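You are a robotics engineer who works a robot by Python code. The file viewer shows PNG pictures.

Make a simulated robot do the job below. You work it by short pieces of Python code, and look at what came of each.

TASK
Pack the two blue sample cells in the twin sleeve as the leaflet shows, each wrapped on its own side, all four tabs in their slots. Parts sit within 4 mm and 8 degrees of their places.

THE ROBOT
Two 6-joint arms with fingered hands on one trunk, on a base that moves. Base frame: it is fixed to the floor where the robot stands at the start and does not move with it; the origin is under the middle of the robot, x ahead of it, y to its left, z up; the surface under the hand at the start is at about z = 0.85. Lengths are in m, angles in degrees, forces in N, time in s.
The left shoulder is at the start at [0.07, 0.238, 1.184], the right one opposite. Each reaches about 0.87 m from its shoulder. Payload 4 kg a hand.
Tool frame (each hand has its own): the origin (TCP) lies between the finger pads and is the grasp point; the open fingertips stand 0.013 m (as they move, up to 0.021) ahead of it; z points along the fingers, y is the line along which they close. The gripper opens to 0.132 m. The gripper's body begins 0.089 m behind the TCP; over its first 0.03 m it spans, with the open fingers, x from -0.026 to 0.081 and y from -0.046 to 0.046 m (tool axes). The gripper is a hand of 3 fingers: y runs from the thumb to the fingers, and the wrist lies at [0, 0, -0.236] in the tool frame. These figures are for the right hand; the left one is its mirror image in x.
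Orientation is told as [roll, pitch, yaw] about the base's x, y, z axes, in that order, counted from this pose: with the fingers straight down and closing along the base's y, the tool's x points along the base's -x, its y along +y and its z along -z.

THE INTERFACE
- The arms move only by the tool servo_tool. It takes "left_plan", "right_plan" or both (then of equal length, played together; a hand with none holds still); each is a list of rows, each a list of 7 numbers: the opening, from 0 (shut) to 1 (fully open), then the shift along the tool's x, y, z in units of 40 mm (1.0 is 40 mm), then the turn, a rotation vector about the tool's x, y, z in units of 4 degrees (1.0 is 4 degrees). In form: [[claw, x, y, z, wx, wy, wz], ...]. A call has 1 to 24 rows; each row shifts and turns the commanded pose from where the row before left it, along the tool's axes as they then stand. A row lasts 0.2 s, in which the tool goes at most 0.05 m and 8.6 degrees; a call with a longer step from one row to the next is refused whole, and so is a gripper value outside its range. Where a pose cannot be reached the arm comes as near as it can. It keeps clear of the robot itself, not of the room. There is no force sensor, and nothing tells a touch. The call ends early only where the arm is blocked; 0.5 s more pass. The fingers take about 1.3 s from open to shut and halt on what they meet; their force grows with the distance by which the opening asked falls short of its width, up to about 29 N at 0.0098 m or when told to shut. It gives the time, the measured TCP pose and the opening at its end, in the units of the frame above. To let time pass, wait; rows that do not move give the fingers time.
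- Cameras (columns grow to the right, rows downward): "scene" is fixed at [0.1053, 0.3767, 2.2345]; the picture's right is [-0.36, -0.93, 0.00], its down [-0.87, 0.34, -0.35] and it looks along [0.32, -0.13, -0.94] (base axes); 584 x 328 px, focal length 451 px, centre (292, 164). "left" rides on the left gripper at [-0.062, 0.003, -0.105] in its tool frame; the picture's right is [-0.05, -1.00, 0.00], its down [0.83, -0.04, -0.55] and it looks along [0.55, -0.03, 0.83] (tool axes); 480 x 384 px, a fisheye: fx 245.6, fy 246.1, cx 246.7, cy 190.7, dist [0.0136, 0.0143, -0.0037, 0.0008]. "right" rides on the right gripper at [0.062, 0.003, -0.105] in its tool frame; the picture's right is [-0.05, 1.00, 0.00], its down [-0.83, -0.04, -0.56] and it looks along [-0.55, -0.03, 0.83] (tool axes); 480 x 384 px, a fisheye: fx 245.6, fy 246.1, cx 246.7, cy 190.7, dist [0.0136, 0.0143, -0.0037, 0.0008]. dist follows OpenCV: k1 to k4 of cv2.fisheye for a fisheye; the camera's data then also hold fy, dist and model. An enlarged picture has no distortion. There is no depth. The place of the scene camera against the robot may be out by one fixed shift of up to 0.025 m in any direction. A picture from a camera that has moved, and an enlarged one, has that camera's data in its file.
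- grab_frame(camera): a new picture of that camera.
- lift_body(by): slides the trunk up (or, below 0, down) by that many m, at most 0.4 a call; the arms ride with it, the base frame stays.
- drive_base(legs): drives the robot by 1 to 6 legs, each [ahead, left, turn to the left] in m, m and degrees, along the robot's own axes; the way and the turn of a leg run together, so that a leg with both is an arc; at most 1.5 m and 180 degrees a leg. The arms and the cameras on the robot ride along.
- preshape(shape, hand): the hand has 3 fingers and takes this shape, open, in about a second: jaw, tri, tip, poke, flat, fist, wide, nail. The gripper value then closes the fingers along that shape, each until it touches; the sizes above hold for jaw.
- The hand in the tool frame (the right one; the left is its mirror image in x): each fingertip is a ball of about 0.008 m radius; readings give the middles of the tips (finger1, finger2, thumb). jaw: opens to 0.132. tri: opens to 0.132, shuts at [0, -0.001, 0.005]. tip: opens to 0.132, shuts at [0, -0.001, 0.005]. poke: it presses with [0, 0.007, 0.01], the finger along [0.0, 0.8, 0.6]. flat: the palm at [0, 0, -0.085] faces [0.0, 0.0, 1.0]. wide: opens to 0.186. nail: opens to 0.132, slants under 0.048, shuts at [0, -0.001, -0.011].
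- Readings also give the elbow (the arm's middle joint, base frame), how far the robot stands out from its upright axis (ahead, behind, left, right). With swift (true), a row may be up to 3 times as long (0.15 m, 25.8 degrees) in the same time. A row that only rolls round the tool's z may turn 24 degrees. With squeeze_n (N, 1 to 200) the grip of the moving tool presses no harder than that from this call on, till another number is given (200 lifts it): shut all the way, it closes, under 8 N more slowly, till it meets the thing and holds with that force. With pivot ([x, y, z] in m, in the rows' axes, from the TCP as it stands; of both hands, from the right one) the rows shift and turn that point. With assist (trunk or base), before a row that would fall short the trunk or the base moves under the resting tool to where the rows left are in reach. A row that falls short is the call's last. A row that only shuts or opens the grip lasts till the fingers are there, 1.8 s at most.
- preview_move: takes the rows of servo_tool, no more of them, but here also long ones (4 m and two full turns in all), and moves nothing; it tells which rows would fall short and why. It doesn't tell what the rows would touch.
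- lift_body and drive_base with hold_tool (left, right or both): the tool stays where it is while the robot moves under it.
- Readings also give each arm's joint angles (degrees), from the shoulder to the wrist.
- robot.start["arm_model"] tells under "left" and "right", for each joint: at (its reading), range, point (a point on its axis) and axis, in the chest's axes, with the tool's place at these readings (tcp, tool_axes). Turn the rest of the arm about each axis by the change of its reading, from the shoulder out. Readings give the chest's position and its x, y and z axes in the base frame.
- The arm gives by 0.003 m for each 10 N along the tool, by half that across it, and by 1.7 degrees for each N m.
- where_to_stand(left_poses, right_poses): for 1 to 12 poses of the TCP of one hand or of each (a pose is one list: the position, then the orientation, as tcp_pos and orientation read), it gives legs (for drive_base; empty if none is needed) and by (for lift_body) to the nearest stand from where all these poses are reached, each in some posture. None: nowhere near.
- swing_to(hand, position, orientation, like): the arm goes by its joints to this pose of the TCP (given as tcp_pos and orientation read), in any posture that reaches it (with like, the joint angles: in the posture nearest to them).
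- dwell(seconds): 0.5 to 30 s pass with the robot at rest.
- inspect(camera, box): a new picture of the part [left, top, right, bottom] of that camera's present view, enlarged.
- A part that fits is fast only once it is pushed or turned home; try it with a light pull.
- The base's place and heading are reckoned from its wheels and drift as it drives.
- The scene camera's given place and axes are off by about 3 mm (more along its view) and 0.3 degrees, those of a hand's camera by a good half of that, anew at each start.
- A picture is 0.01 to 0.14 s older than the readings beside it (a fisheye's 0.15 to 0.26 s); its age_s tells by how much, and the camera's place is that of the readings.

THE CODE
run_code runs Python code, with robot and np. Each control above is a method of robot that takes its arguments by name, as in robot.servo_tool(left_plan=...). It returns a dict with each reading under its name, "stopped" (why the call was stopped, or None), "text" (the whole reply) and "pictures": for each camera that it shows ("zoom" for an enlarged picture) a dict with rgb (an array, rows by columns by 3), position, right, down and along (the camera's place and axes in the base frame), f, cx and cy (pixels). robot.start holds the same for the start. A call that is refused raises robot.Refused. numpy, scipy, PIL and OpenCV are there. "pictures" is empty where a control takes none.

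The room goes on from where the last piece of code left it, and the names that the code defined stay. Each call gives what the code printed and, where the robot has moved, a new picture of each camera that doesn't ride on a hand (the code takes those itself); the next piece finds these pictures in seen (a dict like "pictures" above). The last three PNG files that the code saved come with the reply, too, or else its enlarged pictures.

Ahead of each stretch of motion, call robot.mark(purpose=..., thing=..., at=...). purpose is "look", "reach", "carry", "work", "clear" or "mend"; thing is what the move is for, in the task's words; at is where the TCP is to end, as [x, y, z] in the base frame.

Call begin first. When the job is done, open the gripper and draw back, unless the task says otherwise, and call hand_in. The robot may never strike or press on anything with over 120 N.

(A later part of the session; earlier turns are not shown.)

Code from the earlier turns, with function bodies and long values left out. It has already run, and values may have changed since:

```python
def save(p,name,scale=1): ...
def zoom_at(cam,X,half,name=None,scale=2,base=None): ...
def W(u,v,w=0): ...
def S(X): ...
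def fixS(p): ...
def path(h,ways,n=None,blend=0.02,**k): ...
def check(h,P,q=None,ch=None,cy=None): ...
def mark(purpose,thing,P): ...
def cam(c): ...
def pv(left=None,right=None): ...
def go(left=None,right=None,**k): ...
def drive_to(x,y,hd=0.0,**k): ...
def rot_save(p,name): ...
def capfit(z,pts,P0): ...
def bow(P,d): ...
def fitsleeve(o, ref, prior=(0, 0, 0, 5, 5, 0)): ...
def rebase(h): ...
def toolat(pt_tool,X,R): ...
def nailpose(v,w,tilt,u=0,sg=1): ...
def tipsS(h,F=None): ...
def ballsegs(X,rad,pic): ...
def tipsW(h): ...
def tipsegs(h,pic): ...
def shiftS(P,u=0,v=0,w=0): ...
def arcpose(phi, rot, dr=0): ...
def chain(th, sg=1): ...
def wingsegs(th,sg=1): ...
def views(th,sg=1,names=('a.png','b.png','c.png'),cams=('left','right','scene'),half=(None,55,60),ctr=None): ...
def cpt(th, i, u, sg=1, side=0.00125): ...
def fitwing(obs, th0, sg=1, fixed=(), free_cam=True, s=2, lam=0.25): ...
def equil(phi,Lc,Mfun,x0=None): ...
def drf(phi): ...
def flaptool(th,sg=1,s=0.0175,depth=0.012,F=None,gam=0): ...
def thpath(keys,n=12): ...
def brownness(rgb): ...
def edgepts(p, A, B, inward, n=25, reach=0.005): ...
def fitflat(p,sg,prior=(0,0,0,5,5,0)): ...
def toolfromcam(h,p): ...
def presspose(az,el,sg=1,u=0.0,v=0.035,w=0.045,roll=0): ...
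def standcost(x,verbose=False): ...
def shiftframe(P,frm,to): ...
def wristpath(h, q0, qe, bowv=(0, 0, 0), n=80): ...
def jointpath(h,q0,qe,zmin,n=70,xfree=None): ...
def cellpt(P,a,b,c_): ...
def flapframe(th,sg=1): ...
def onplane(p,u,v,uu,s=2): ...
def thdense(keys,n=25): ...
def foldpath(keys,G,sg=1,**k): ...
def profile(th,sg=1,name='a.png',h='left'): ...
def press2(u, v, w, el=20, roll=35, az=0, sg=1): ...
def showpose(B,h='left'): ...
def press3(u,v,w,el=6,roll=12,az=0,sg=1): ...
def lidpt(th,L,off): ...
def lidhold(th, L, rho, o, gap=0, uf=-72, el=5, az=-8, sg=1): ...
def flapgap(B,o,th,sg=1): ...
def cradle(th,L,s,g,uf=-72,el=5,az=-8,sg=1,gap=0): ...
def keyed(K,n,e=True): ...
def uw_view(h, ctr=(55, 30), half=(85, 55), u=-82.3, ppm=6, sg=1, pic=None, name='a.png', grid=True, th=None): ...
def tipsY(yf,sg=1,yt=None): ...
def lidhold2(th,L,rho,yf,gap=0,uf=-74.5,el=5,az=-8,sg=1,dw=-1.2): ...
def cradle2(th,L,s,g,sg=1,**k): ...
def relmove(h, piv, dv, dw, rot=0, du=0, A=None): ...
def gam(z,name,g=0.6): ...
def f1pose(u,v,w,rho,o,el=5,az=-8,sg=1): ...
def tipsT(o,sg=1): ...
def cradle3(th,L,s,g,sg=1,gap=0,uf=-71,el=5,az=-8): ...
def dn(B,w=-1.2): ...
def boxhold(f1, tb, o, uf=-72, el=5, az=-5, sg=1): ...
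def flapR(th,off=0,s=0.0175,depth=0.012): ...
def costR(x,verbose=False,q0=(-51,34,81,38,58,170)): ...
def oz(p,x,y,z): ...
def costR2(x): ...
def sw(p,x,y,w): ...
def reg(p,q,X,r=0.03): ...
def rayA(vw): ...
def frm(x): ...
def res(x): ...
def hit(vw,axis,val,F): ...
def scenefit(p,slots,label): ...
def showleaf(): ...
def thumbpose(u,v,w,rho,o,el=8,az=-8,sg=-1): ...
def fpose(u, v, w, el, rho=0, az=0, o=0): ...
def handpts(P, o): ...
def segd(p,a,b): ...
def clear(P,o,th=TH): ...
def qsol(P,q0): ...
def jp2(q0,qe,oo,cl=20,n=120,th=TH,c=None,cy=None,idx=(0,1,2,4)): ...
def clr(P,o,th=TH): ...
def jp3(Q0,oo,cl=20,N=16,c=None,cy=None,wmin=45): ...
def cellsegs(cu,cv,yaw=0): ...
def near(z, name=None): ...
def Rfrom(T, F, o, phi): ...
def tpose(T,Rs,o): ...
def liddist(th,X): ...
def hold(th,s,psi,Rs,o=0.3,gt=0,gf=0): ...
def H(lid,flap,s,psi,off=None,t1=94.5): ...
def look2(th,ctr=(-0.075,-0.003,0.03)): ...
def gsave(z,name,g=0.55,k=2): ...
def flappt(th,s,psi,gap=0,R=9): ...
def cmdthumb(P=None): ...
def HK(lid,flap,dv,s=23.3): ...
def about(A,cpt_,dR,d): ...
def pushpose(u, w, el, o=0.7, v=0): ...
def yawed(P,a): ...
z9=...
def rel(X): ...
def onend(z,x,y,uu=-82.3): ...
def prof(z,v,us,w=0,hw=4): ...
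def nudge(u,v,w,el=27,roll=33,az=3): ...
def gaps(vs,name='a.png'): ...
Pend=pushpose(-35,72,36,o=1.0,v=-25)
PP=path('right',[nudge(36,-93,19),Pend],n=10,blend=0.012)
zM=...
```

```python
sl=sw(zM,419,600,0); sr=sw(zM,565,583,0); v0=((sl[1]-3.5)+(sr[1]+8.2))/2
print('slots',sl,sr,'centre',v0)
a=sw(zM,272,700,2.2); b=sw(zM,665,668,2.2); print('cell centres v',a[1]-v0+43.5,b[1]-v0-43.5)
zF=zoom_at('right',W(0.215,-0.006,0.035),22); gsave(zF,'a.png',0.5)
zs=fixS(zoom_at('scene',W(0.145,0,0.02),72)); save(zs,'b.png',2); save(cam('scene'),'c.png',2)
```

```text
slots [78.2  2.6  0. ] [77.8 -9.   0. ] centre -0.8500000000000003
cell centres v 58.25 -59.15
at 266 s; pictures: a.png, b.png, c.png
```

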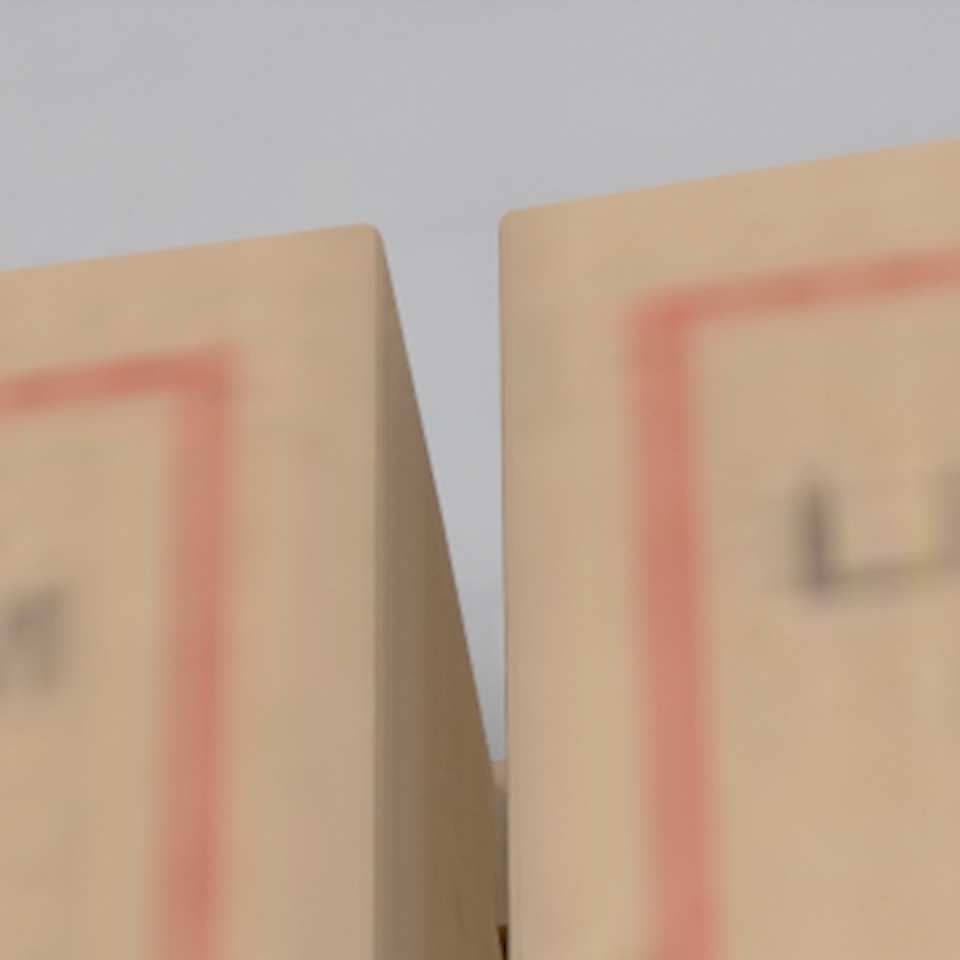

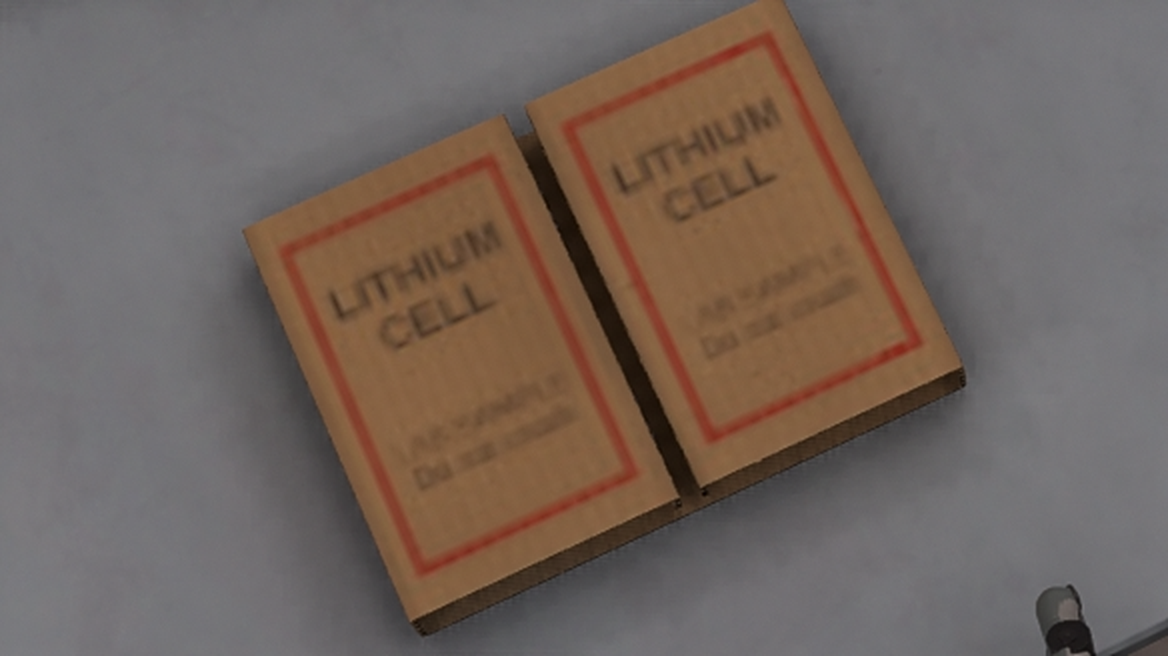

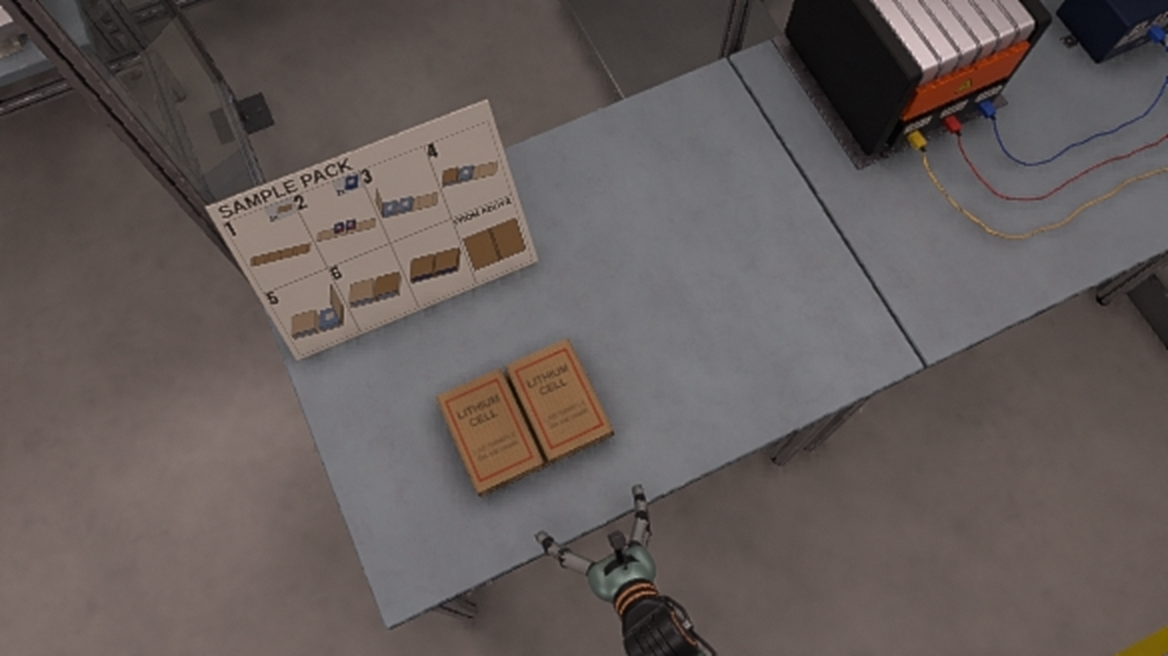

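Request:
hand_in()

```text
Handed in.
```

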